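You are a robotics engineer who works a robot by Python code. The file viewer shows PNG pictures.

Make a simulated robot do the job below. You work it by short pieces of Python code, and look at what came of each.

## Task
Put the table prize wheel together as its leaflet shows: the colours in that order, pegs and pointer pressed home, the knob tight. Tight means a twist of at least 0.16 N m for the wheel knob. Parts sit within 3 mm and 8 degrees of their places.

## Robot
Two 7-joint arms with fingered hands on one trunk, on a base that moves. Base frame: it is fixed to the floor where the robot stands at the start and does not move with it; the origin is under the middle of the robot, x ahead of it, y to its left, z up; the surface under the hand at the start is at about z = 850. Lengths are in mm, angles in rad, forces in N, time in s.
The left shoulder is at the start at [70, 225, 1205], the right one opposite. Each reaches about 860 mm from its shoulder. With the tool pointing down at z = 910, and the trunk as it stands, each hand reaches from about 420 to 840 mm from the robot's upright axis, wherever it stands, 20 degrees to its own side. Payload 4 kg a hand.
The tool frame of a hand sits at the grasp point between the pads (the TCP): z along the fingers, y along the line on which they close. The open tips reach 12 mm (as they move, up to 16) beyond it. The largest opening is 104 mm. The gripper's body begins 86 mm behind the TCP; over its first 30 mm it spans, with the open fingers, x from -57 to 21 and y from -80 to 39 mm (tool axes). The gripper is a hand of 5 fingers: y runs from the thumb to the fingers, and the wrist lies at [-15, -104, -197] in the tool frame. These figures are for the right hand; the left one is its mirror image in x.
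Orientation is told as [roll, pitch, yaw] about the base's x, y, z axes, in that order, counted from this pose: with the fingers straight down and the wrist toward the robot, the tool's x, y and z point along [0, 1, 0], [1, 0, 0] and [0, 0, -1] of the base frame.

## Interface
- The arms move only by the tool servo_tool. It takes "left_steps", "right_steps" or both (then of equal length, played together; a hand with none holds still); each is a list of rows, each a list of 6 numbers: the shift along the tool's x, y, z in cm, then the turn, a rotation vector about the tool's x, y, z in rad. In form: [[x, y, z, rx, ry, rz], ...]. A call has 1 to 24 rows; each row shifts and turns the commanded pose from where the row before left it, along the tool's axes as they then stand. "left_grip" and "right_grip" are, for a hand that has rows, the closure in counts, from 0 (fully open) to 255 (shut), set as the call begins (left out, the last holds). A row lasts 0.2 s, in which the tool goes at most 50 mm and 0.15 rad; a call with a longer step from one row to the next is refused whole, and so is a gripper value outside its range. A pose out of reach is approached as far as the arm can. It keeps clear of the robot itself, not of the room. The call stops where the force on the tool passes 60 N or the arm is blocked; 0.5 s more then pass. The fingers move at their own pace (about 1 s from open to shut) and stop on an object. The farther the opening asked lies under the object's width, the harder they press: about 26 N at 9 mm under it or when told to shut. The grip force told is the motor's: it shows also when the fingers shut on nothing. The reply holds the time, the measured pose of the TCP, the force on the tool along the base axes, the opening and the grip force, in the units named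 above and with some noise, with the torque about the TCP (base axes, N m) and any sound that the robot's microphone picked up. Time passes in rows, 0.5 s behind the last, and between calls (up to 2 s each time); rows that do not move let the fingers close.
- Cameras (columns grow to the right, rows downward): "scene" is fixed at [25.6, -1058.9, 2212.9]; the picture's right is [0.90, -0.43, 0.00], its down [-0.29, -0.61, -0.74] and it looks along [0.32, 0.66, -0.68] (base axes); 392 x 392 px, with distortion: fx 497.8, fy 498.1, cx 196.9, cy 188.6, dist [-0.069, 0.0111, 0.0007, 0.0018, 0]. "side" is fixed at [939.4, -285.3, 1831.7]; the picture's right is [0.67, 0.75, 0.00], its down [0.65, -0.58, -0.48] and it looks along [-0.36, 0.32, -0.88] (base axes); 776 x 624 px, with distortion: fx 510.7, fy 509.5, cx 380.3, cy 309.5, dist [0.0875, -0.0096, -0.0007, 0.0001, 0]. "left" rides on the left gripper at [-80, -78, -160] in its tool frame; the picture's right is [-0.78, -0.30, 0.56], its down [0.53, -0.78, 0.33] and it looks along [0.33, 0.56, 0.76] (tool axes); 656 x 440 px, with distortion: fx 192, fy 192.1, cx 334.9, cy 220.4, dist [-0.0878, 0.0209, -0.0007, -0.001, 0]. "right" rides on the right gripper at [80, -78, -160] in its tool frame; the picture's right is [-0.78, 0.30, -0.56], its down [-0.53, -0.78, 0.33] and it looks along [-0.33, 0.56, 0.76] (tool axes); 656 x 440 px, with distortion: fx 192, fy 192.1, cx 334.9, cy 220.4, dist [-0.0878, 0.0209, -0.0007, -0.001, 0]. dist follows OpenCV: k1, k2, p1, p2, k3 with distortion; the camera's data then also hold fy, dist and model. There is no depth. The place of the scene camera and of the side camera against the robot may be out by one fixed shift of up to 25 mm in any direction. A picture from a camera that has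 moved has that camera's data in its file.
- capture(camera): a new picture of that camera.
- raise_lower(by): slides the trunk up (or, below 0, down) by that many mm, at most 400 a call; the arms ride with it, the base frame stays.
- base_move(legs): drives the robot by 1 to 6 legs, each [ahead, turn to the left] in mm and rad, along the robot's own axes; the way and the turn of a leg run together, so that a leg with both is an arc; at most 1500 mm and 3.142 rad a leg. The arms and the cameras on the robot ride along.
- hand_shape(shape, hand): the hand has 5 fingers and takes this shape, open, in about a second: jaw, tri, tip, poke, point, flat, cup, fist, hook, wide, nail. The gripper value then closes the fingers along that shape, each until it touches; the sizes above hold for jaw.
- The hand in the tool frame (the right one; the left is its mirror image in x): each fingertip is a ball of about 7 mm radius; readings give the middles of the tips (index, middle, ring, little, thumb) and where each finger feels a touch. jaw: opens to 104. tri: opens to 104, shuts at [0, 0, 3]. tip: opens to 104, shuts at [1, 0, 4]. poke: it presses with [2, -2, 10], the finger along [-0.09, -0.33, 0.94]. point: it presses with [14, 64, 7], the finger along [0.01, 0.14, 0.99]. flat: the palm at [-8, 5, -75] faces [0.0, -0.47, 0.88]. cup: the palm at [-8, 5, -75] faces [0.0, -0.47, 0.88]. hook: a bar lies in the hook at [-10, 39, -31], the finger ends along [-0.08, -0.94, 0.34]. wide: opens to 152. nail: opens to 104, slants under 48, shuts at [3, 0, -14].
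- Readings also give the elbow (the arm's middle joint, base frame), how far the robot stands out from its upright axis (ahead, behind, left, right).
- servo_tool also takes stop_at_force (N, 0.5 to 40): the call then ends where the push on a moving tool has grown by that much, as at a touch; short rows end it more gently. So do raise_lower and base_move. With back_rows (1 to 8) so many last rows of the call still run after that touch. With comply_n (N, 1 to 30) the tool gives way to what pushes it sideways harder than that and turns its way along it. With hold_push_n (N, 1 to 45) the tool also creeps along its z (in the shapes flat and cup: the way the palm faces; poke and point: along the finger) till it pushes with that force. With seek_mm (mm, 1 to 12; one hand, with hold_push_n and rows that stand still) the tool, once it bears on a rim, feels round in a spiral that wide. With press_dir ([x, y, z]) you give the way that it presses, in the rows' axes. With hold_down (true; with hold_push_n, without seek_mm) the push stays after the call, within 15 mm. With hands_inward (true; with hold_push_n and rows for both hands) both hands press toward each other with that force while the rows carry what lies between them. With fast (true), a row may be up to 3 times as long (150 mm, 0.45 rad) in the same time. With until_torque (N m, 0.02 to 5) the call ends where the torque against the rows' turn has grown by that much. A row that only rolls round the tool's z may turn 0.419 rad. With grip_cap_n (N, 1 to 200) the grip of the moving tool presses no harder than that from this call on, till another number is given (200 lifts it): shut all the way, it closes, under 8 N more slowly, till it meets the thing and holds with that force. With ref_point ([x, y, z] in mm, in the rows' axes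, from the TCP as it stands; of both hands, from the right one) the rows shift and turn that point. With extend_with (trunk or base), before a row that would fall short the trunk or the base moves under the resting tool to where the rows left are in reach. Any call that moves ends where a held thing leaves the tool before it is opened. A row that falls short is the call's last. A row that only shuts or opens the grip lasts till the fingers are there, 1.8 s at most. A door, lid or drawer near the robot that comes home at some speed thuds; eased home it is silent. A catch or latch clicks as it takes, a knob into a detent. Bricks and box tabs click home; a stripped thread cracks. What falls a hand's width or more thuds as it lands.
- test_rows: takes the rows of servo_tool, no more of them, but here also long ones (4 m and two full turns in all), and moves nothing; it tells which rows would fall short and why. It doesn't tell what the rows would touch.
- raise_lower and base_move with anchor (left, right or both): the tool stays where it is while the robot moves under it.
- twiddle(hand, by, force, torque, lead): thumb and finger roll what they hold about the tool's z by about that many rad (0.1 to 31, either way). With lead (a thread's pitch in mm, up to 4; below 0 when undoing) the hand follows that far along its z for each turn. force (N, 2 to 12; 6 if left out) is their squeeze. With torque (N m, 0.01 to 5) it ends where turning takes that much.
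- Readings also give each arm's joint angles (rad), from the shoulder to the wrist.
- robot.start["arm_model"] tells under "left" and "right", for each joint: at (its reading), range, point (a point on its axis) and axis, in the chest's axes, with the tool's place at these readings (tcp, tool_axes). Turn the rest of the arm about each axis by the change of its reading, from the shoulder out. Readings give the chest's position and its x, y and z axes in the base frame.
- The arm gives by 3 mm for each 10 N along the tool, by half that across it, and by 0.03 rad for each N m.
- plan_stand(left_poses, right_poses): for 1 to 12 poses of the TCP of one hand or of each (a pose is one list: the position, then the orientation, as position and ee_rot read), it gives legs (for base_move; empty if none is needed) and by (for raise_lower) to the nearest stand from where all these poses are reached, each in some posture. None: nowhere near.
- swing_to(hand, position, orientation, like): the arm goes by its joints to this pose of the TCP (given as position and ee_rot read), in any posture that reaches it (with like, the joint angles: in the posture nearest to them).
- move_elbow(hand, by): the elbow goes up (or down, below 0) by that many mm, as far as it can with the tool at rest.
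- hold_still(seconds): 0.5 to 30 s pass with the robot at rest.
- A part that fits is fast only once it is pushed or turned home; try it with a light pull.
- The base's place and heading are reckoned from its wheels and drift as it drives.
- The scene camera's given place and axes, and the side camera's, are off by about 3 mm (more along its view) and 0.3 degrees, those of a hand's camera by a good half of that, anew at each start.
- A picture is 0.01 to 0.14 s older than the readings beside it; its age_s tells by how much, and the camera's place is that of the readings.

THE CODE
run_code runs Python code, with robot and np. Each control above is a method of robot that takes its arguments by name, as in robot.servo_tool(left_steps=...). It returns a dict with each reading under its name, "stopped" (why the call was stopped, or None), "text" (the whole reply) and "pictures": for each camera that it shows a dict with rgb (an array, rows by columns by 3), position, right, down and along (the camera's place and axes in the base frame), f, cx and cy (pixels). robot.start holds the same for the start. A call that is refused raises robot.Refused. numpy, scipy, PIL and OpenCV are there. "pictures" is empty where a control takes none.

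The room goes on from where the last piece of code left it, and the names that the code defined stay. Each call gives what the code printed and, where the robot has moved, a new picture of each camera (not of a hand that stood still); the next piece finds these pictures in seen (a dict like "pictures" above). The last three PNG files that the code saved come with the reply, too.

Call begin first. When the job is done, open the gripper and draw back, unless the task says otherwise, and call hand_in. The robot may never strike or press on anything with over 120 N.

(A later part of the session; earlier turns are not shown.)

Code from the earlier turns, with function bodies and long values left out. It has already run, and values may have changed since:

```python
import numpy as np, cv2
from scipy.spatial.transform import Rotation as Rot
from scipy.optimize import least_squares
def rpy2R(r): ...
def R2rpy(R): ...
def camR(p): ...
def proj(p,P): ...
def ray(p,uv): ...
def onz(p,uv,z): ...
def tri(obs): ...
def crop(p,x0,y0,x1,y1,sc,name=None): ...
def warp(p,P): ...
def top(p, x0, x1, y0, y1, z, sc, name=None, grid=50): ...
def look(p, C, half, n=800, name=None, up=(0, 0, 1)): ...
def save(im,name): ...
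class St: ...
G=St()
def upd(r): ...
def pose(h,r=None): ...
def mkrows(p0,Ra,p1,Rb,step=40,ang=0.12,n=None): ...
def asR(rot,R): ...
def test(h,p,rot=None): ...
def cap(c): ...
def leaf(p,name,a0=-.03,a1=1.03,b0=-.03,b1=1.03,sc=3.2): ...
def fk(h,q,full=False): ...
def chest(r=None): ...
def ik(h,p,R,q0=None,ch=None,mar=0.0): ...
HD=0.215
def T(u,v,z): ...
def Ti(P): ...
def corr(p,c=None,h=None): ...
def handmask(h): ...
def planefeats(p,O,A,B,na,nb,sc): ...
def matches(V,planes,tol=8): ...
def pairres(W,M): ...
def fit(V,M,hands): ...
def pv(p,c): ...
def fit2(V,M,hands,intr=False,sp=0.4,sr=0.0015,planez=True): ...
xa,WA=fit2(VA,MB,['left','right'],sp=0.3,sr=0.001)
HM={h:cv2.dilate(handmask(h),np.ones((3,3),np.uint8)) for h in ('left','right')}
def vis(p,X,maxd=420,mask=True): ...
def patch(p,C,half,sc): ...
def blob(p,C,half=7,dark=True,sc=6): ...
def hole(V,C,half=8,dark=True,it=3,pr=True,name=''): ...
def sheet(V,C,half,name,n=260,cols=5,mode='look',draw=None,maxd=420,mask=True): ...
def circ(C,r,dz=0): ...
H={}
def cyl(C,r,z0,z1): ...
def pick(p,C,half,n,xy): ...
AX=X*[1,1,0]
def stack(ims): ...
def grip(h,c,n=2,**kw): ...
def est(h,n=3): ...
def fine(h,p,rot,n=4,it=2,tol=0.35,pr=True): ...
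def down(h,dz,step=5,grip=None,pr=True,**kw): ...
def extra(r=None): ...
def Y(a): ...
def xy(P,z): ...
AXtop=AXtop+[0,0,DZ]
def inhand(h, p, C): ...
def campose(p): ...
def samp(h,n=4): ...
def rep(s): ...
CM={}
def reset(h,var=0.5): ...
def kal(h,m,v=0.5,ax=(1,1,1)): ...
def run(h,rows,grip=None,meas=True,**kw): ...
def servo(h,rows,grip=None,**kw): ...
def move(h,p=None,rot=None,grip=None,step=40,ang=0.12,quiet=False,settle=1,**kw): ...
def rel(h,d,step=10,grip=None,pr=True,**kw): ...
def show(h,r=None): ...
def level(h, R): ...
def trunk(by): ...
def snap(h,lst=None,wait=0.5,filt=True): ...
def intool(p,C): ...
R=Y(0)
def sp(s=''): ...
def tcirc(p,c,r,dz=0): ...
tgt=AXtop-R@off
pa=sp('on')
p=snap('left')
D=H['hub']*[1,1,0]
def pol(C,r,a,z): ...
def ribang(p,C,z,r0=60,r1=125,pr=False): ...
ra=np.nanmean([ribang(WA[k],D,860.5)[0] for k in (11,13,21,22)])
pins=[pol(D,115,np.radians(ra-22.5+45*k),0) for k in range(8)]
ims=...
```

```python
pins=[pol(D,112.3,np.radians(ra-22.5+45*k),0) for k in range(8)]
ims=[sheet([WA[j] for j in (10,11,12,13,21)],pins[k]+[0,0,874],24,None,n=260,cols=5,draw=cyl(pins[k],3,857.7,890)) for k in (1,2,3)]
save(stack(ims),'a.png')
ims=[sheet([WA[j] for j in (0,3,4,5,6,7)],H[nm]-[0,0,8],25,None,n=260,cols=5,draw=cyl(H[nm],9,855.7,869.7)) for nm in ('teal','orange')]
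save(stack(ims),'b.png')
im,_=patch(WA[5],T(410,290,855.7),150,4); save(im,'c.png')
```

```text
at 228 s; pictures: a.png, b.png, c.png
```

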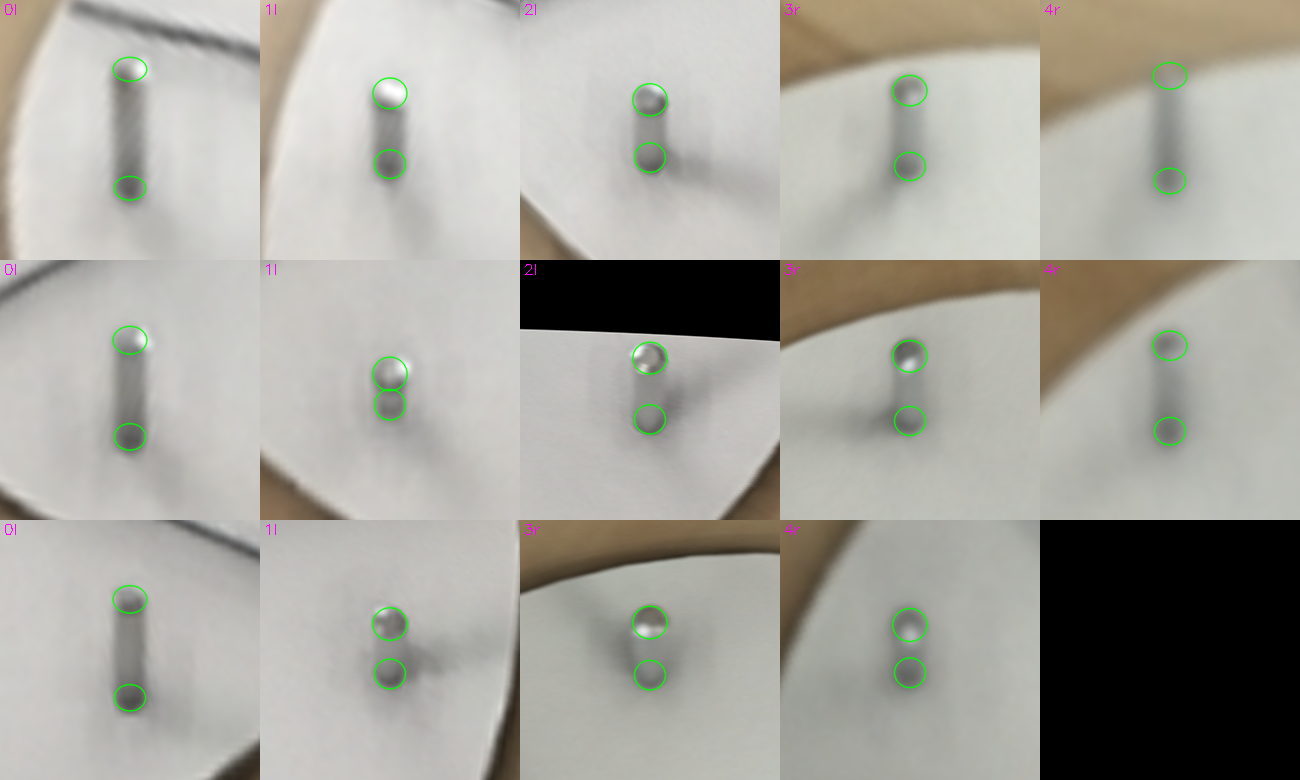

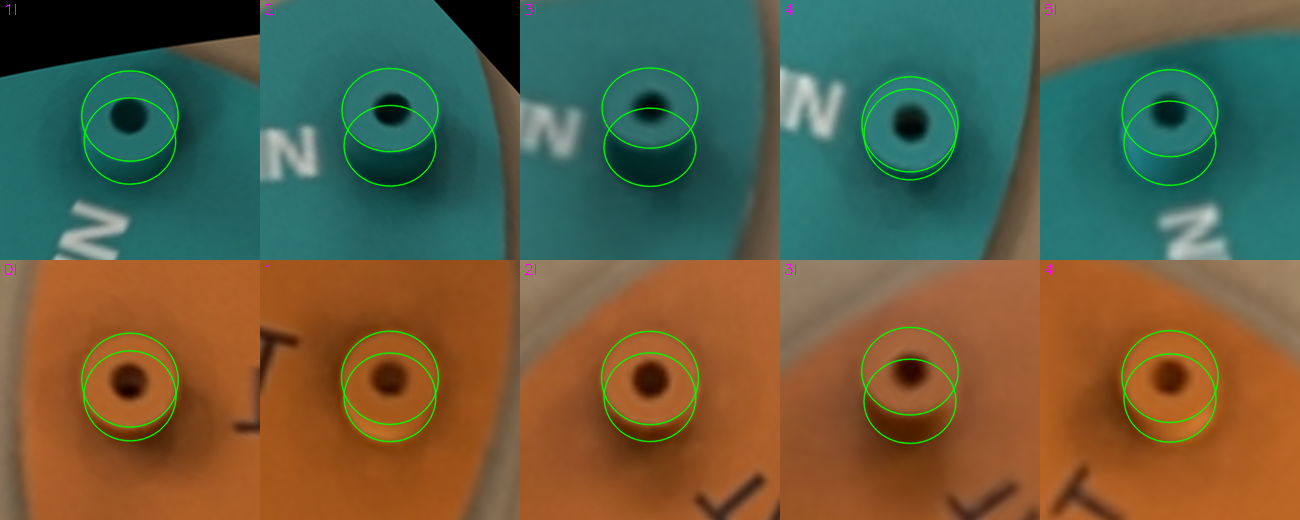

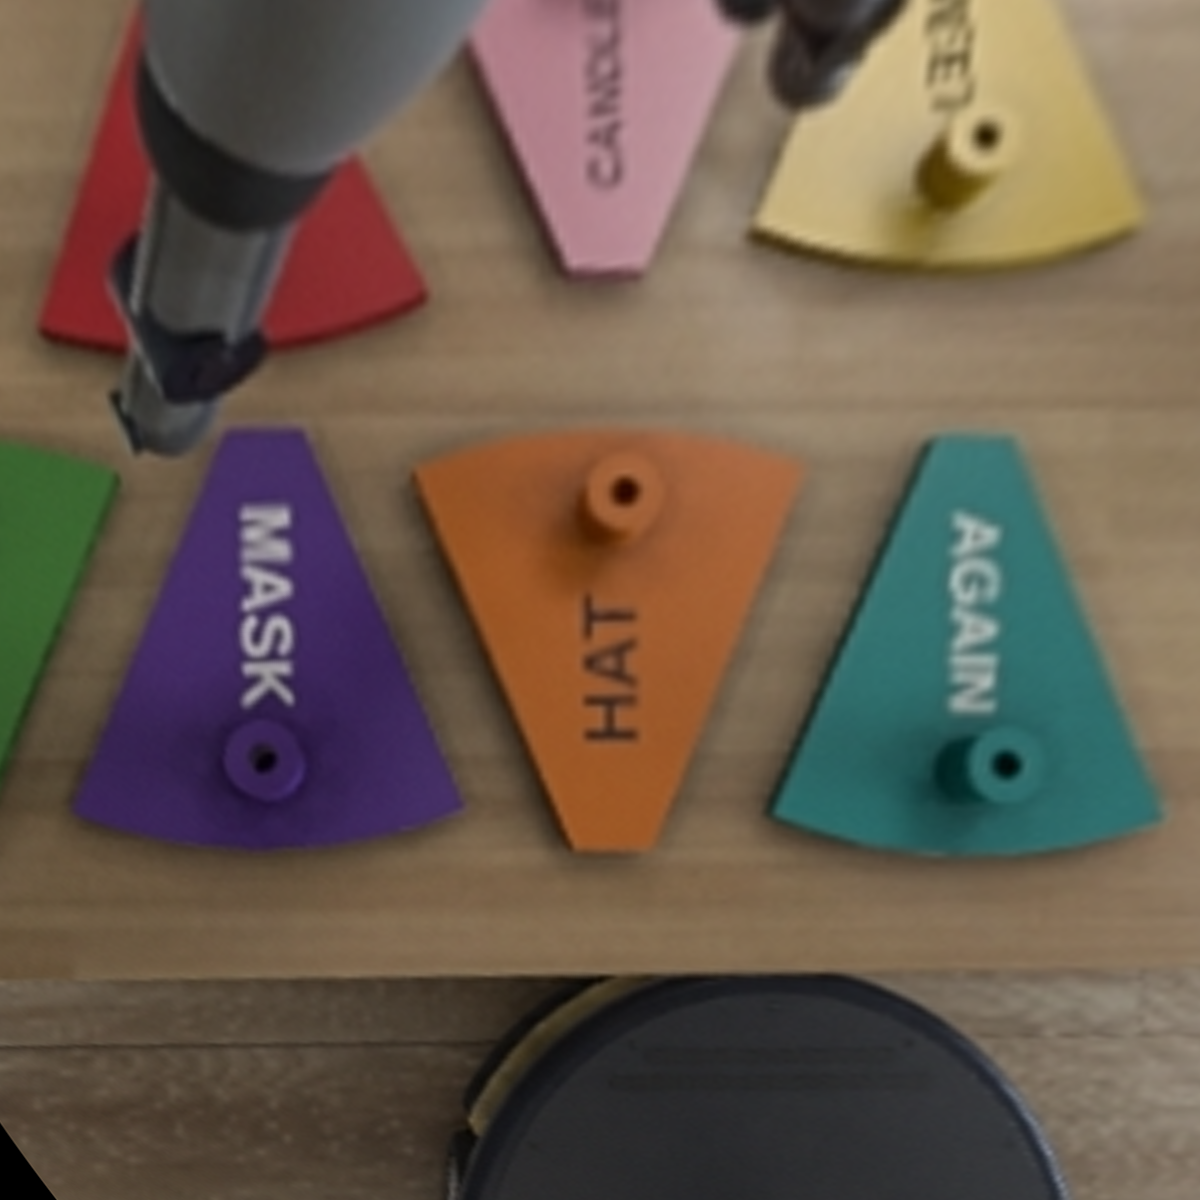

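```python
R=Y(0.0); c=H['hub']; tgt=c-R@[0,0.8,0]
move('right',xy(tgt,950),R,grip=115,quiet=True); level('right',R)
move('right',xy(tgt,915),R,step=10,quiet=True); p=snap('right'); c2,_=blob(p,c,9); print(Ti(c2),Ti(c),intool(p,c2))
move('right',xy(tgt,885),R,step=6); p=snap('right'); c2,_=blob(p,c,9); print(intool(p,c2))
def sp(h,s='',half=9):
    p=snap(h,wait=0); c,_=blob(p,p['tp']+p['tR']@G.last,half); G.last=intool(p,c); f=G.r[h+'_fingertips']
    print(s,G.last,'w',G.r[h+'_grip_width'],'gf',G.r[h+'_grip_force'],f[0],f[1],f[4],G.r.get(h+'_touch')); return p
G.last=intool(p,c2)
grip('right',255,6,grip_cap_n=7); sp('right','7N'); 
grip('right',255,4,grip_cap_n=25); p=sp('right','25N'); show('right')
crop(p,270,190,400,320,6,'a.png')
```

```text
[ 500.32 -309.09  895.04] [ 500.19 -309.43  895.04] [ 0.62  0.92 20.09]
right uvz [ 500.9 -310.3  885.9] cmd [ 499.7 -309.6  885.2] rot [0.0, -0.001, -0.003] F [-0.5, -1.0, -0.3] T [0.0, 0.01, 0.03] w 56.1 gf 0.0 stop: None
[ 0.48  0.16 -9.97]
7N [ 0.84 -1.44 -9.98] w 23.6 gf 4.9 [8.7, 18.4, 4.1] [-9.1, 17.3, 4.1] [0.2, -21.9, 3.2] [[8.1, 12.8, 4.1], [-4.4, 12.0, 3.7], None, None, [0.8, -16.2, 3.2]]
25N [ 1.45 -0.94 -9.97] w 19.7 gf 25.4 [9.5, 17.1, 3.5] [-9.9, 14.7, 3.5] [1.1, -20.2, 2.8] [[8.9, 14.1, 3.6], [-6.2, 11.6, 5.1], None, None, [1.1, -16.5, 2.8]]
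right uvz [ 500.5 -310.3  885.8] cmd [ 499.9 -309.3  884.9] rot [0.0, -0.002, -0.004] F [0.77, -0.99, 0.21] T [0.02, -0.04, -0.05] w 19.7 gf 25.4 stop: None
   >> right_touch: [[8.9, 14.1, 3.6], [-6.2, 11.6, 5.1], -, -, [1.1, -16.5, 2.8]]
at 238 s; pictures: scene, right, side, a.png
```

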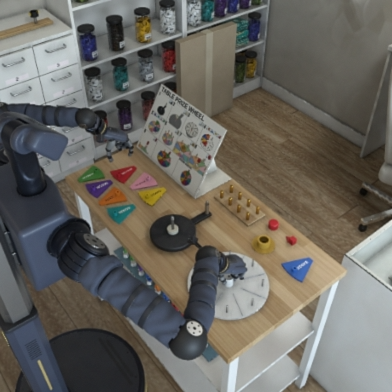

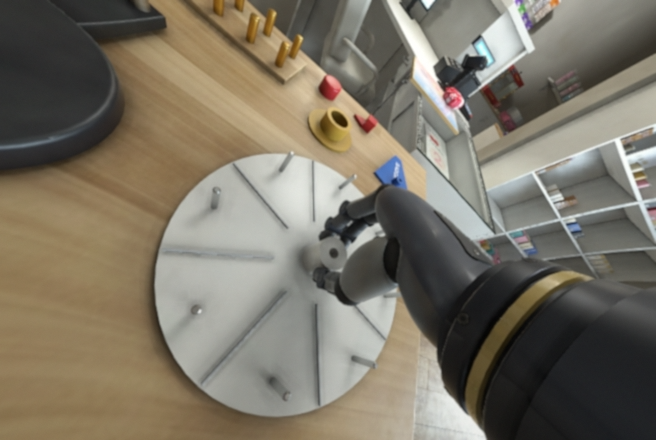

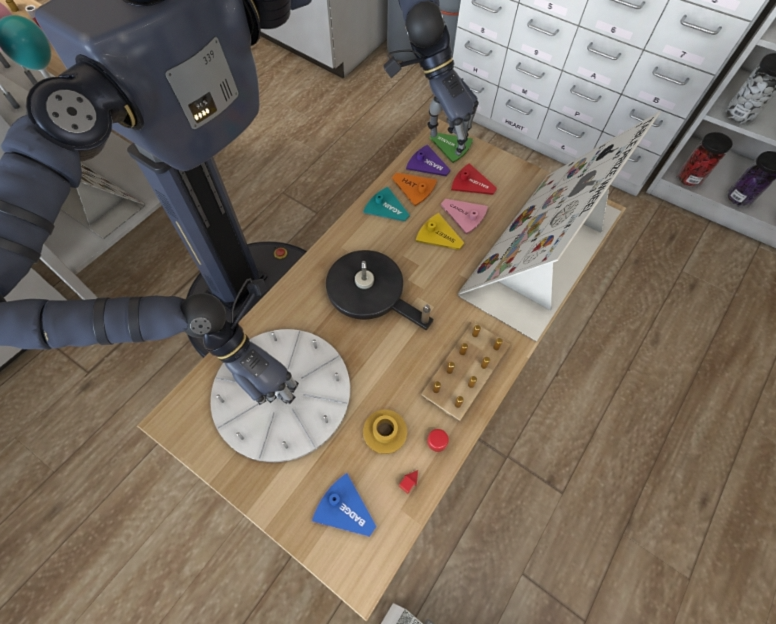

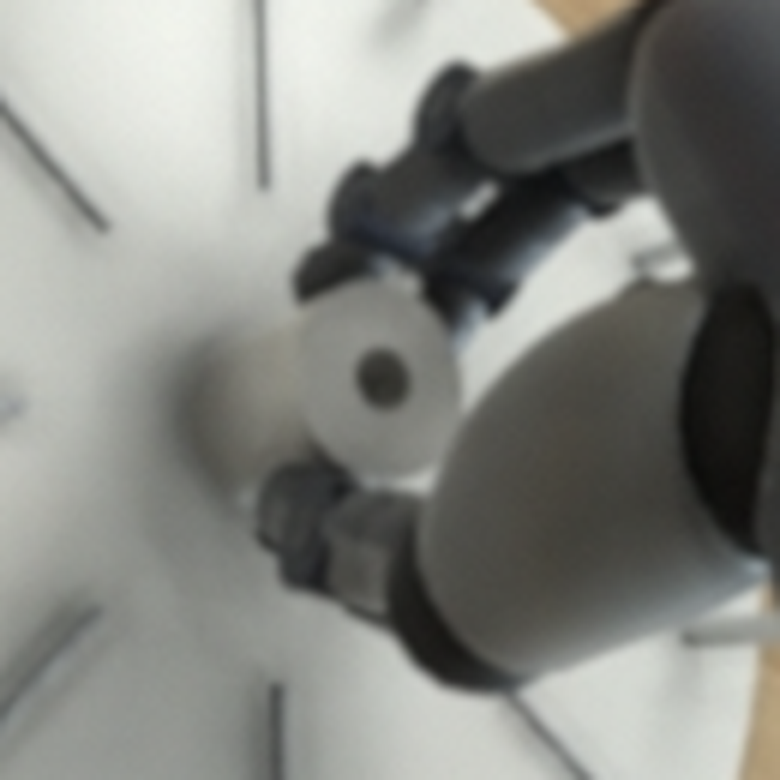

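```python
def discdraw(C,ang,zb,Rm=None):
    # C: point on the axis at the disc's underside
    L=[]; 
    def tr(P):
        P=np.array(P); return P if Rm is None else C+(P-C)@Rm.T
    C=xy(C,zb)
    L+=[tr(circ(C,135,8)),tr(circ(C,16,45.6)),tr(circ(C,5,45.6))]
    for k in range(8):
        q=pol(C,112.2,np.radians(ang+45*k),zb); L+=[tr(circ(q,3,8)),tr(circ(q,3,40.3))]
    return L
p0=p; down('right',-12,3); pa=sp('right','12'); upd(robot.hold_still(seconds=3)); pb=sp('right','later'); show('right')
ims=[]
for q in (p0,pb):
    c=q['tp']+q['tR']@G.last; ims.append(sheet([q],c-[0,0,36],150,None,n=750,mask=False,draw=discdraw(c,1.9,c[2]-45.3)))
save(np.hstack(ims),'a.png')
```

```text
right uvz [ 499.5 -310.1  896.2] cmd [ 499.9 -309.3  896.8] rot [0.0, -0.001, -0.003] F [0.2, -0.1, -4.1] T [-0.01, 0.01, 0.03] w 18.6 gf 24.8 stop: None
   >> right_touch: [[10.7, 13.0, 3.6], [-7.2, 11.0, 3.2], -, -, [-0.3, -15.4, 2.6]]
12 [ 1.88 -0.35 -9.97] w 18.6 gf 24.8 [10.2, 16.8, 5.2] [-9.9, 14.7, 3.5] [-1.1, -19.7, 1.5] [[10.7, 13.0, 3.6], [-7.2, 11.0, 3.2], None, None, [-0.3, -15.4, 2.6]]
later [ 2.19 -0.27 -9.97] w 18.9 gf 25.2 [8.8, 18.6, 5.5] [-9.8, 14.4, 2.3] [0.2, -19.3, 1.9] [[7.8, 14.5, 3.3], [-7.2, 11.0, 4.0], None, None, [0.9, -14.8, 3.4]]
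right uvz [ 499.5 -310.2  895.9] cmd [ 499.8 -309.3  897.1] rot [0.0, -0.001, -0.003] F [-0.01, -0.01, -3.88] T [0.0, -0.02, 0.0] w 18.9 gf 25.2 stop: None
   >> right_touch: [[7.8, 14.5, 3.3], [-7.2, 11.0, 4.0], -, -, [0.9, -14.8, 3.4]]
at 242 s; pictures: scene, right, side, a.png
```

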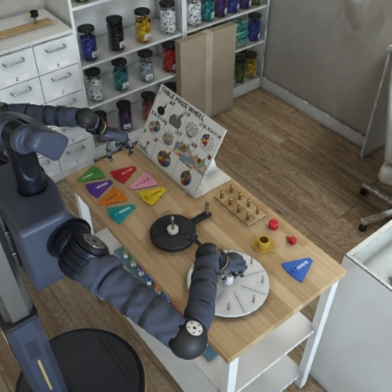

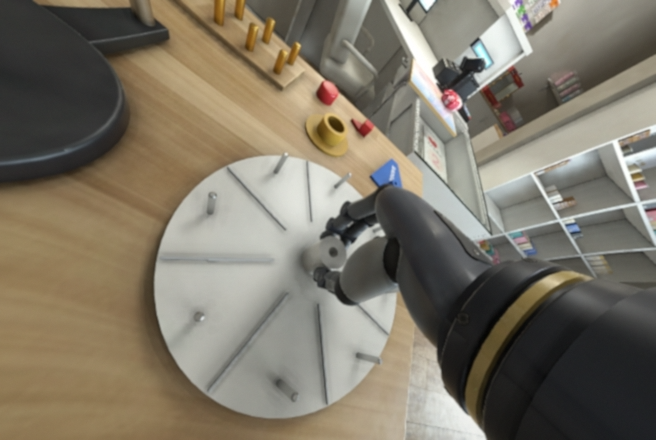

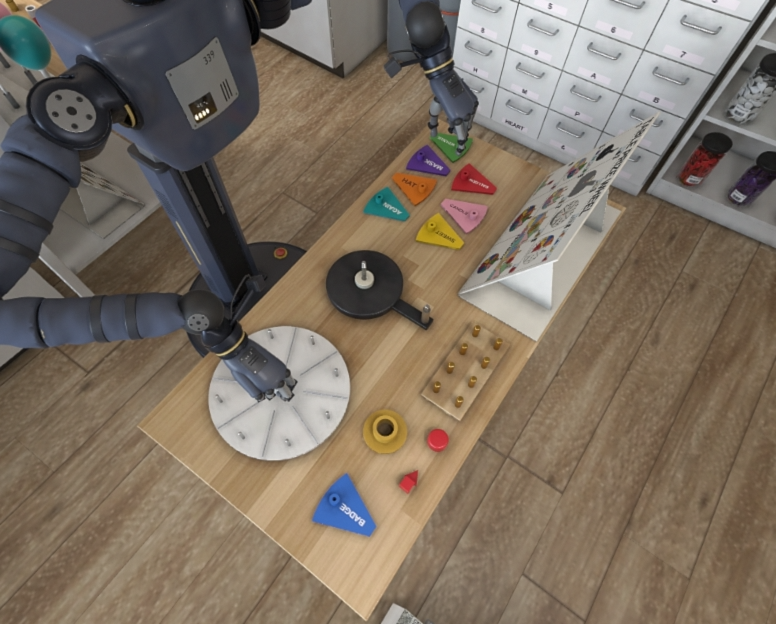

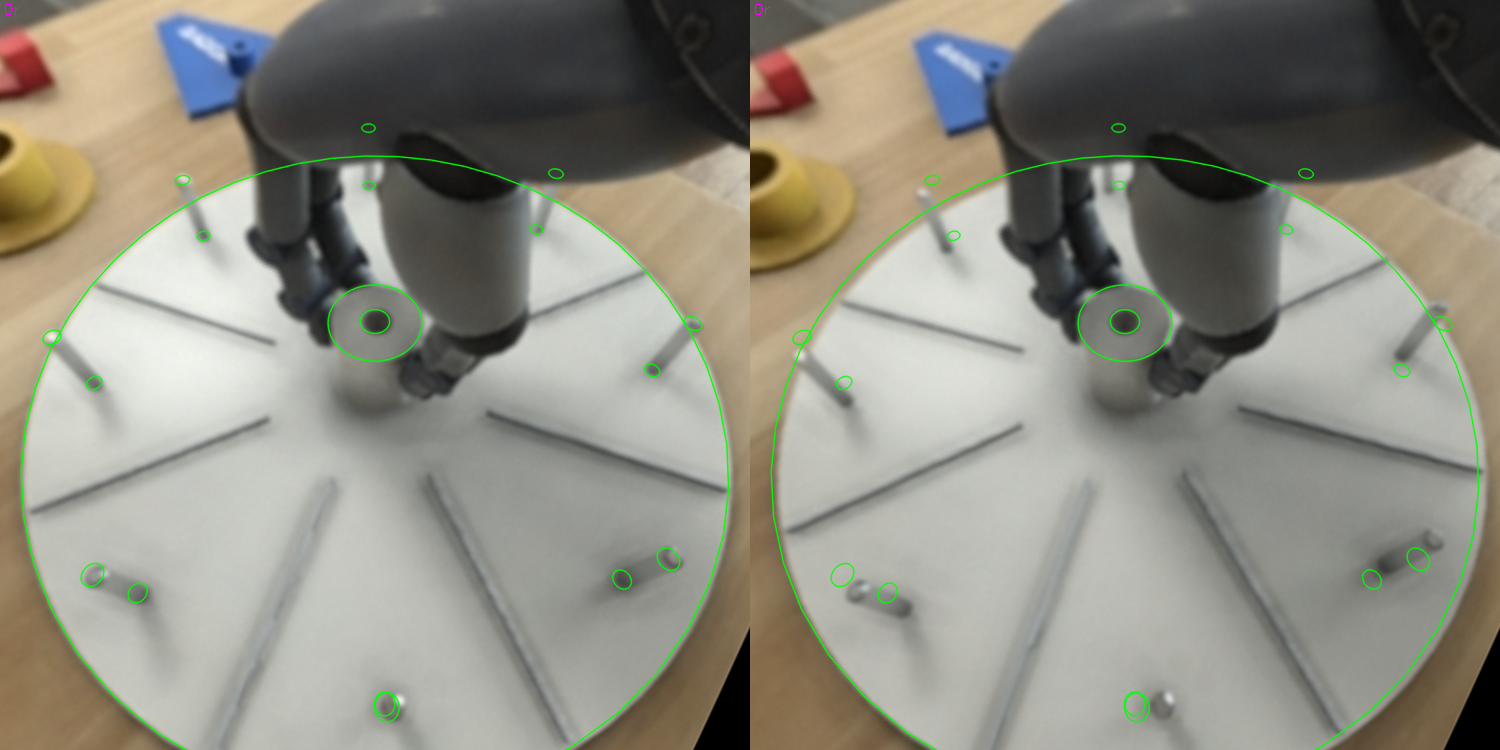

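```python
lib6=r'''
from scipy.ndimage import map_coordinates, gaussian_filter1d as gf1
def edgefit(views,model,x0,scale,prior=None,ws=(5,3,2,1.5,1.5),mask=True,feat=None,minG=4,pts=None):
    # model(x,p)-> (P,Tn): points and tangents in the world; views: list of pictures
    x=np.array(x0,float); scale=np.array(scale,float); x0=x.copy()
    IM=[(feat(p['rgb']) if feat else p['rgb'].astype(np.float32)) for p in views]
    for w in ws:
        ob=[]
        for p,im in zip(views,IM):
            P,Tn=model(x,p); uv=proj(p,P); t=proj(p,P+Tn*0.1)-uv; t/=np.linalg.norm(t,axis=1,keepdims=True); n=np.c_[-t[:,1],t[:,0]]
            ok=np.isfinite(uv).all(1)&(uv[:,0]>w+2)&(uv[:,0]<im.shape[1]-w-3)&(uv[:,1]>w+2)&(uv[:,1]<im.shape[0]-w-3)
            uv=np.nan_to_num(uv); n=np.nan_to_num(n)
            if mask is not False and p.get('hand'):
                m=HM[p['hand']] if mask is True else mask
                ok&=m[np.clip(uv[:,1].astype(int),0,439),np.clip(uv[:,0].astype(int),0,655)]==0
            s=np.arange(-w-1,w+1.01,0.125); Q=uv[:,None]+s[None,:,None]*n[:,None]
            im3=im.reshape(im.shape[0],im.shape[1],-1)
            pr=np.stack([map_coordinates(im3[...,c],[Q[...,1],Q[...,0]],order=1,mode='nearest') for c in range(im3.shape[2])],-1)
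            g=np.linalg.norm(gf1(pr,4,axis=1,order=1,mode='nearest'),axis=2)*8; g=g[:,8:-8]; s=s[8:-8]
            i=g.argmax(1); gm=g.max(1); ok&=(i>0)&(i<len(s)-1)&(gm>minG)
            ob.append((ok,uv+s[i][:,None]*n,n))
        def f(y):
            xx=y*scale; r=[((proj(p,model(xx,p)[0])-o[1])*o[2]).sum(1)[o[0]]/0.3 for p,o in zip(views,ob)]
            if pts: r.append(pts(xx))
            if prior is not None: r.append((xx-x0)/np.array(prior))
            return np.nan_to_num(np.concatenate(r))
        s_=least_squares(f,x/scale,loss='cauchy',f_scale=1.0 if w<=2 else 3.0); x=s_.x*scale
    n=sum(o[0].sum() for o in ob); G.fit=(int(n),float(np.round(np.median(abs(s_.fun[:n]))*0.3,2)) if n else 9); G.ob=ob
    return x
def ring(r,z,n=90,a0=0,a1=2*np.pi):
    a=np.linspace(a0,a1,n,endpoint=False); return np.c_[r*np.cos(a),r*np.sin(a),a*0+z],np.c_[-np.sin(a),np.cos(a),a*0]
def seg(A,B,n=20):
    A=np.array(A,float);B=np.array(B,float); t=((np.arange(n)+.5)/n)[:,None]; return A+t*(B-A),np.tile((B-A)/np.linalg.norm(B-A),(n,1))
def cat(*L): return np.vstack([l[0] for l in L]),np.vstack([l[1] for l in L])
def Rx(x): return Rot.from_rotvec([x[3],x[4],0]).as_matrix()@Rot.from_rotvec([0,0,(x[5] if len(x)>5 else 0)+HD]).as_matrix()
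def place(m,x):
    R=Rx(x); return m[0]@R.T+x[:3],m[1]@R.T
'''
open('lib6.py','w').write(lib6); exec(lib6)
# radius of the rim from the survey
m=lambda x,p: place(ring(x[3],8,120),np.r_[x[:3],0,0])
x=edgefit([WA[k] for k in (11,13,21,22)],m,[*D[:2],849.7,135],[1,1,1,1]); print(Ti(x[:3]),x[3],G.fit); RD=x[3]
def fitdisc(p,c):
    hb,_=blob(p,c,9); huv=proj(p,hb)
    pts=lambda x:(proj(p,x[:3]+Rx(x)@[0,0,45.3])-huv)/0.1
    x=edgefit([p],lambda x,p:place(ring(RD,8,160),x),[c[0],c[1],c[2]-45.3,0,0],[1,1,1,.01,.01],pts=pts,ws=(7,4,2,1.5))
    print('disc bottom',Ti(x[:3]),'tilt mrad',x[3:]*1000,G.fit,'in tool',intool(p,x[:3]),'top',intool(p,x[:3]+Rx(x)@[0,0,45.3])); return x
for q in (p0,pa,pb): x=fitdisc(q,q['tp']+q['tR']@G.last)
upd(robot.hold_still(seconds=3)); q=sp('right'); x=fitdisc(q,q['tp']+q['tR']@G.last); print(ribang(q,x[:3],x[2]+10))
```

```text
[ 500.22 -309.22  849.66] 135.2852437124435 (406, 0.13)
disc bottom [ 498.9  -307.52  849.18] tilt mrad [0.53 0.39] (124, 0.06) in tool [ 1.73 -1.08 35.73] top [ 1.71 -0.98 -9.57]
disc bottom [ 498.59 -307.4   860.77] tilt mrad [-5.35 24.56] (123, 0.11) in tool [ 1.92 -1.31 36.25] top [ 1.93 -0.13 -9.04]
disc bottom [ 498.53 -307.38  860.81] tilt mrad [-14.29  24.84] (124, 0.11) in tool [ 1.93 -1.36 36.32] top [ 2.32 -0.08 -8.96]
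 [ 2.98 -0.67 -9.97] w 18.0 gf 25.0 [8.6, 18.1, 4.1] [-8.4, 15.2, 4.0] [-0.2, -19.9, 2.9] [[8.6, 14.0, 4.2], [-4.3, 10.4, 5.3], None, None, [1.8, -14.5, 2.4]]
disc bottom [ 498.08 -306.27  860.61] tilt mrad [-2.49 32.86] (124, 0.11) in tool [ 3.03 -1.8  36.52] top [ 2.83 -0.28 -8.75]
(np.float64(30.9), array([31.7, 30.9, 31.4, 29.6]))
at 245 s; pictures: scene, side
```

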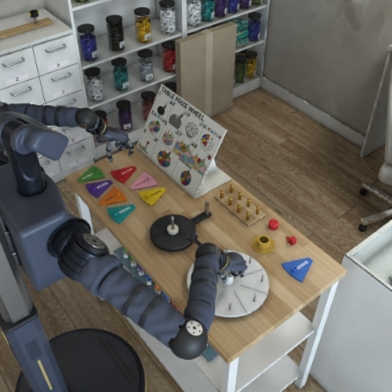

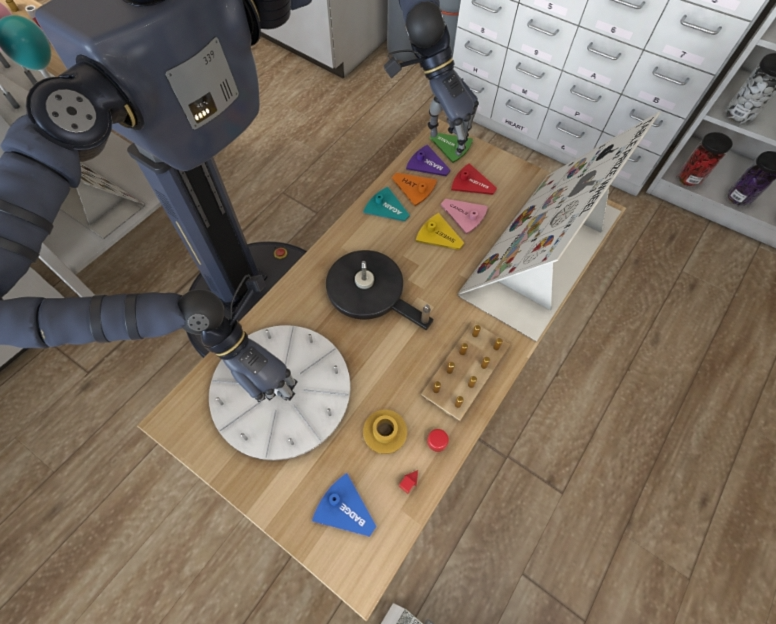

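```python
down('right',13,1.5,stop_at_force=4.5); grip('right',110,4); show('right')
down('right',-45,9,pr=False)
upd(robot.hand_shape(shape='tip',hand='right')); grip('right',120,3)
p=snap('right'); c,_=blob(p,T(499,-306.5,895),9); x=fitdisc(p,c); print(Ti(c),ribang(p,x[:3],x[2]+10)); print(G.r['right_fingertips'])
level('right',R); move('right',xy(c,903),R,step=8,quiet=True); p=snap('right'); c,_=blob(p,c,9); print(intool(p,c))
move('right',xy(c,886),R,step=5,quiet=True); G.last=np.array([0,0,-9.]); sp('right','open')
grip('right',255,6,grip_cap_n=7); sp('right','7N'); 
grip('right',255,3,grip_cap_n=14); q=sp('right','14N'); x=fitdisc(q,q['tp']+q['tR']@G.last)
down('right',-10,3)
for i in range(3):
    q=sp('right'); x=fitdisc(q,q['tp']+q['tR']@G.last); print(ribang(q,x[:3],x[2]+10)); 
    if i<2: upd(robot.hold_still(seconds=2.5))
```

```text
right uvz [ 500.4 -310.7  885.6] cmd [ 499.9 -309.4  884.2] rot [0.001, -0.005, -0.003] F [-0.2, -0.4, -1.0] T [0.04, -0.11, 0.01] w 18.2 gf 24.9 stop: None
   >> right_touch: [[8.1, 13.8, 3.2], [-5.6, 11.3, 4.2], -, -, [1.9, -16.4, 2.4]]
right uvz [ 500.2 -311.   884.7] cmd [ 499.9 -309.4  884.2] rot [0.0, 0.0, -0.003] F [-0.18, -0.12, 0.17] T [-0.01, 0.0, -0.05] w 59.1 gf 0.1 stop: None
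disc bottom [ 499.09 -306.54  849.34] tilt mrad [0.54 3.04] (119, 0.12) in tool [ 2.94 -0.71 79.92] top [ 2.89 -0.58 34.62]
[ 499.18 -306.5   895.  ] (np.float64(30.175), array([30.4, 30.4, 31.2, 28.7]))
[[-0.3, 35.1, 3.4], [-9.5, -4.2, -46.6], [-25.1, -7.2, -55.3], [-35.6, -7.4, -62.7], [-0.2, -36.5, 3.1]]
[-0.81 -0.48  8.22]
open [-0.78  0.66 -9.  ] w 55.2 gf 0.1 [-0.3, 35.1, 3.4] [-9.5, -4.2, -46.6] [-0.2, -36.5, 3.1] None
7N [-0.72 -0.35 -9.  ] w 24.4 gf 7.2 [0.2, 19.2, 3.3] [-8.4, -2.8, -57.5] [0.0, -21.7, 2.9] [[-0.9, 14.9, 4.1], None, None, None, [1.3, -14.6, 2.7]]
14N [-1.   -0.29 -9.  ] w 23.4 gf 13.8 [0.2, 19.2, 3.3] [-7.6, -2.9, -60.0] [-0.2, -19.4, 3.3] [[-1.6, 15.4, 4.9], None, None, None, [0.7, -15.4, 3.8]]
disc bottom [ 498.58 -307.65  848.99] tilt mrad [ 0.4  -2.01] (123, 0.11) in tool [-0.69 -0.35 36.91] top [-0.69 -0.3  -8.39]
right uvz [ 497.7 -308.7  896.9] cmd [ 498.7 -307.1  896. ] rot [-0.001, -0.003, 0.006] F [0.6, 0.3, -4.7] T [-0.02, 0.04, 0.0] w 23.2 gf 13.6 stop: None
   >> right_touch: [[-0.8, 14.7, 4.8], -, -, -, [0.8, -15.4, 2.9]]
 [-0.65 -0.61 -9.  ] w 23.2 gf 13.6 [0.2, 19.2, 3.3] [-7.6, -2.9, -60.0] [-0.2, -19.4, 3.3] [[-0.8, 14.7, 4.8], None, None, None, [0.8, -15.4, 2.9]]
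disc bottom [ 498.49 -307.85  858.63] tilt mrad [-2.58 -3.28] (123, 0.02) in tool [-0.7  -0.38 37.39] top [-0.6  -0.37 -7.91]
(np.float64(28.575000000000003), array([28.9, 28.9, 29.6, 26.9]))
 [-0.72 -0.6  -9.  ] w 22.5 gf 13.5 [0.2, 19.2, 3.3] [-7.6, -2.9, -60.0] [-0.2, -19.4, 3.3] [[-0.8, 15.2, 3.8], None, None, None, [0.2, -14.9, 3.3]]
disc bottom [ 498.68 -308.24  858.54] tilt mrad [-6.26 -5.5 ] (122, 0.12) in tool [-0.98 -0.24 37.52] top [-0.7  -0.29 -7.78]
(np.float64(29.075000000000003), array([29.3, 29.5, 30.1, 27.4]))
 [-0.76 -0.59 -9.  ] w 22.5 gf 13.7 [0.2, 19.2, 3.3] [-7.6, -2.9, -60.0] [-0.2, -19.4, 3.3] [[-1.2, 14.9, 2.7], None, None, None, [0.3, -14.9, 2.8]]
disc bottom [ 498.68 -308.17  858.58] tilt mrad [-4.11 -4.82] (123, 0.11) in tool [-0.91 -0.24 37.48] top [-0.73 -0.28 -7.82]
(np.float64(29.1), array([29.3, 29.4, 30.3, 27.4]))
at 267 s; pictures: scene, right, side
```

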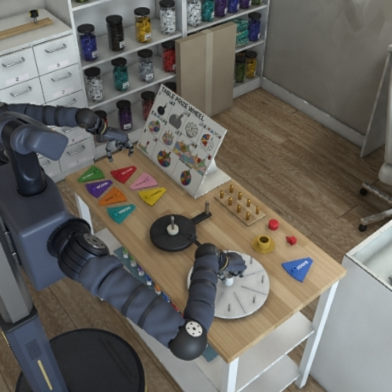

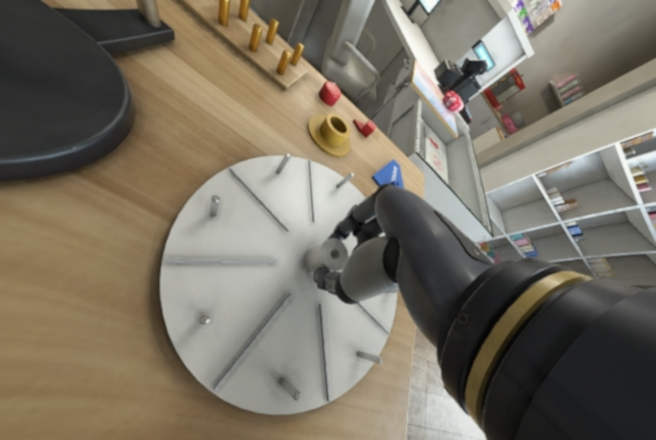

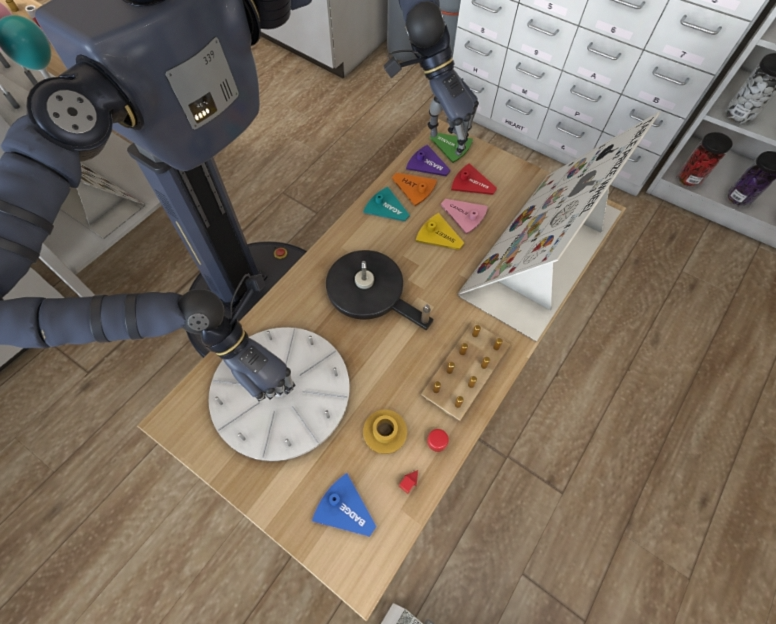

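```python
move('right',xy(CM['right'][0],998),None,step=12,quiet=True)
R=Y(-0.106); off=np.array([-0.9,-0.24,0]); tgt=AXtop-R@off
move('right',xy(tgt,998),R,step=16); level('right',R)
upd(robot.hold_still(seconds=1)); q=sp('right'); x=fitdisc(q,q['tp']+q['tR']@G.last); print(ribang(q,x[:3],x[2]+10)); print('axle',Ti(AXtop))
def err(q,nm,half=7):
    c,_=blob(q,H[nm],half); return Ti(c-H[nm])
pl=snap('left'); print([ (n,err(pl,n)) for n in ('teal','yellow')])
sheet([pl],AX+[0,0,935],60,'a.png',n=700,mask=False,draw=[circ(AXtop,4),circ(x[:3],5)])
```

```text
right uvz [483.1 -14.7 998.7] cmd [483.7 -14.6 998.3] rot [0.004, -0.003, -0.104] F [-0.4, 0.2, -3.9] T [0.0, -0.02, -0.02] w 22.4 gf 14.2 stop: None
   >> right_touch: [[-0.5, 15.0, 4.1], -, -, -, [-0.4, -14.1, 2.5]]
 [-0.59 -0.51 -9.  ] w 22.3 gf 14.1 [0.2, 19.2, 3.3] [-7.6, -2.9, -60.0] [0.3, -19.8, 2.7] [[-0.4, 14.7, 3.3], None, None, None, [-0.1, -14.7, 3.0]]
disc bottom [482.68 -15.33 960.67] tilt mrad [-6.13 11.19] (123, 0.12) in tool [-0.89 -0.37 37.66] top [-0.9  -0.06 -7.64]
(np.float64(22.225), array([23. , 22.7, 22.7, 20.5]))
axle [483.79 -15.46 945.19]
[('teal', array([-0.87, -0.05, -0.  ])), ('yellow', array([-1.  , -0.43,  0.  ]))]
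at 275 s; pictures: scene, right, side, a.png
```

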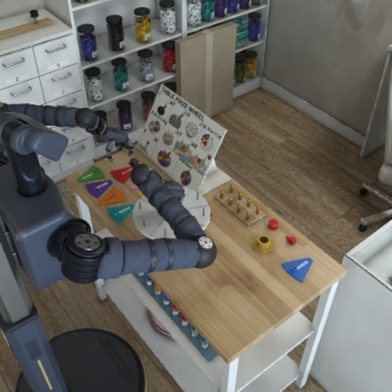

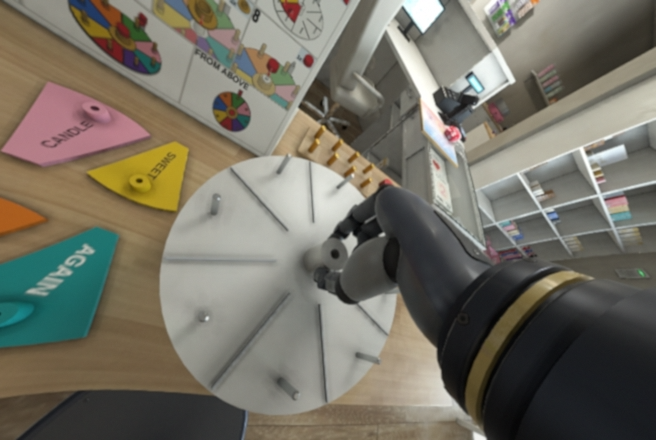

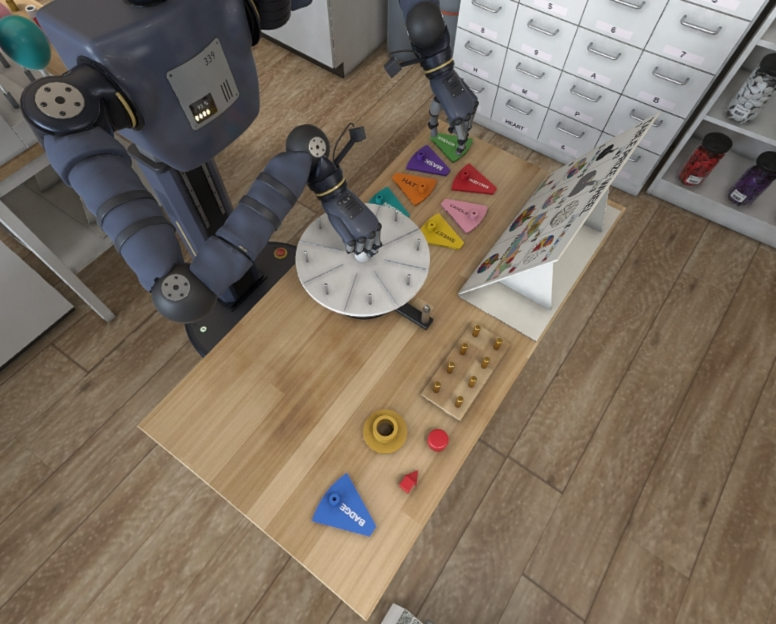

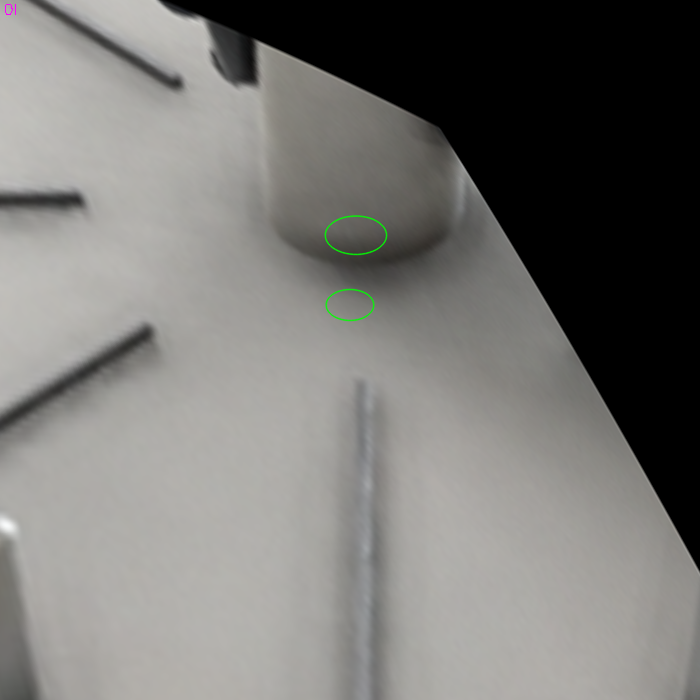

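```python
print([(n,err(q,n)) for n in ('yellow','pink')])
d=AXtop-x[:3]; d[2]=0
move('right',CM['right'][0]+d-[0,0,10],None,step=4,quiet=True)
q=sp('right'); x=fitdisc(q,q['tp']+q['tR']@G.last); print([(n,err(q,n)) for n in ('yellow','pink')])
down('right',26,1.5,stop_at_force=3)
q=sp('right'); x=fitdisc(q,q['tp']+q['tR']@G.last)
```

```text
[('yellow', array([0.35, 0.12, 0.  ])), ('pink', array([0.39, 0.46, 0.  ]))]
 [-0.64 -0.48 -9.  ] w 22.3 gf 13.9 [0.2, 19.2, 3.3] [-7.6, -2.9, -60.0] [0.3, -19.8, 2.7] [[-1.0, 14.8, 3.6], None, None, None, [-0.1, -15.6, 2.7]]
disc bottom [483.46 -15.35 950.64] tilt mrad [-2.44 12.96] (121, 0.12) in tool [-0.79 -0.37 37.71] top [-0.98 -0.   -7.58]
[('yellow', array([0.8 , 0.39, 0.  ])), ('pink', array([0.83, 0.59, 0.  ]))]
right uvz [483.9 -14.9 961.8] cmd [484.1 -14.5 962.3] rot [-0.005, 0.003, -0.101] F [0.6, -0.2, -3.8] T [0.02, -0.03, 0.0] w 22.3 gf 14.1 stop: None
   >> right_touch: [[-1.0, 14.8, 3.7], -, -, -, [-0.3, -14.7, 2.9]]
 [-1.1  -0.55 -9.  ] w 22.3 gf 14.1 [0.2, 19.2, 3.3] [-7.6, -2.9, -60.0] [-1.1, -20.1, 3.4] [[-1.0, 14.8, 3.7], None, None, None, [-0.3, -14.7, 2.9]]
disc bottom [483.89 -15.2  924.52] tilt mrad [17.19  6.2 ] (118, 0.11) in tool [-0.43 -0.1  37.77] top [-1.46 -0.05 -7.51]
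at 280 s; pictures: scene, right, side
```

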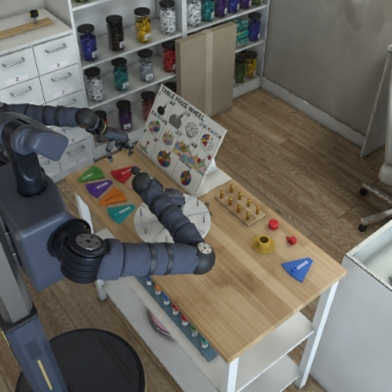

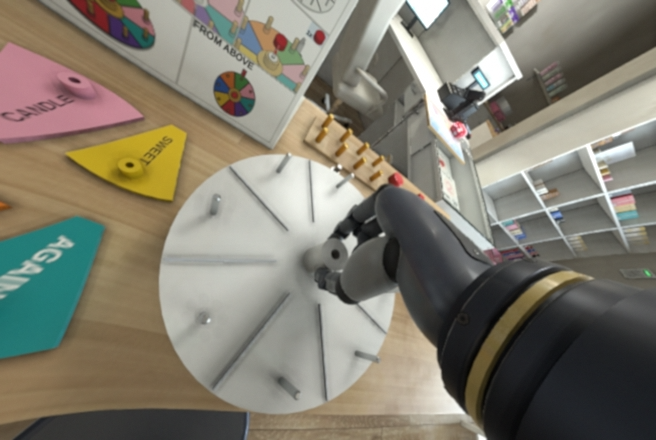

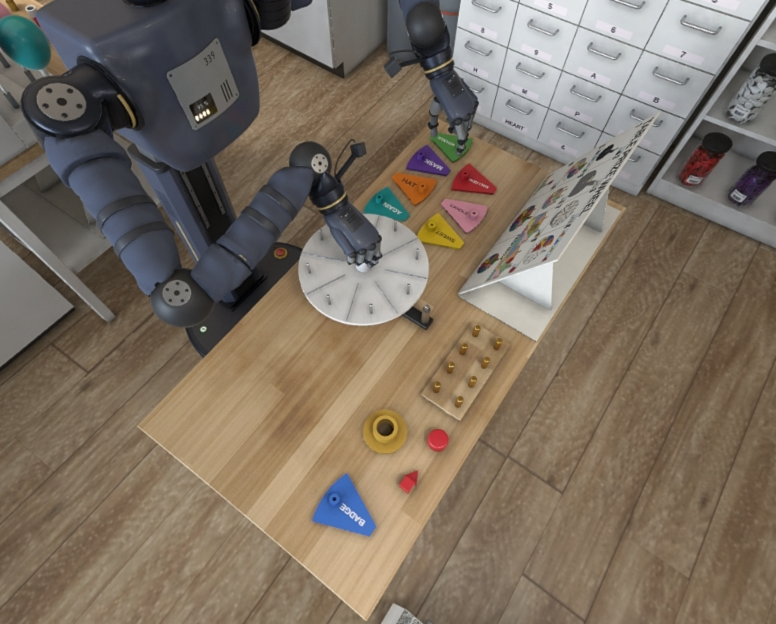

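```python
down('right',36,2,stop_at_force=4)
down('right',10,1,stop_at_force=4)
q=snap('right'); show('right')
x=edgefit([q],lambda x,p:place(ring(RD,8,160),x),[*AX[:2],882,0,0],[1,1,1,.01,.01],ws=(7,4,2,1.5)); print(Ti(x[:3]),x[3:]*1000,G.fit)
```

```text
right uvz [483.2 -15.5 927.5] cmd [484.1 -14.7 926.4] rot [-0.005, 0.003, -0.103] F [3.3, 1.4, -3.1] T [0.03, -0.02, -0.02] w 22.3 gf 14.4 stop: None
   >> right_touch: [[-1.0, 14.2, 4.2], -, -, -, [0.2, -14.7, 3.1]]
right uvz [483.7 -14.9 922.7] cmd [484.1 -14.7 922.7] rot [-0.005, 0.003, -0.101] F [1.1, 2.1, -4.5] T [0.02, -0.04, -0.01] w 22.7 gf 13.5 stop: stopped in row 7 (right hand): the force on the tool changed by as much as was asked; the commanded pose now lies on the row's line, as far along as the tool got
   >> right_touch: [[0.5, 15.4, 3.8], -, -, -, [0.1, -14.8, 2.6]]
right uvz [483.7 -14.6 922.6] cmd [484.  -14.8 923.1] rot [-0.005, 0.003, -0.103] F [1.65, 0.81, -2.62] T [-0.02, -0.06, -0.02] w 22.7 gf 14.2 stop: None
   >> right_touch: [[-0.6, 15.4, 4.4], -, -, -, [0.3, -15.8, 2.6]]
[ 524.69    2.41 1530.33] [-6473.18 -4133.52] (0, 9)
at 287 s; pictures: scene, right, side
```

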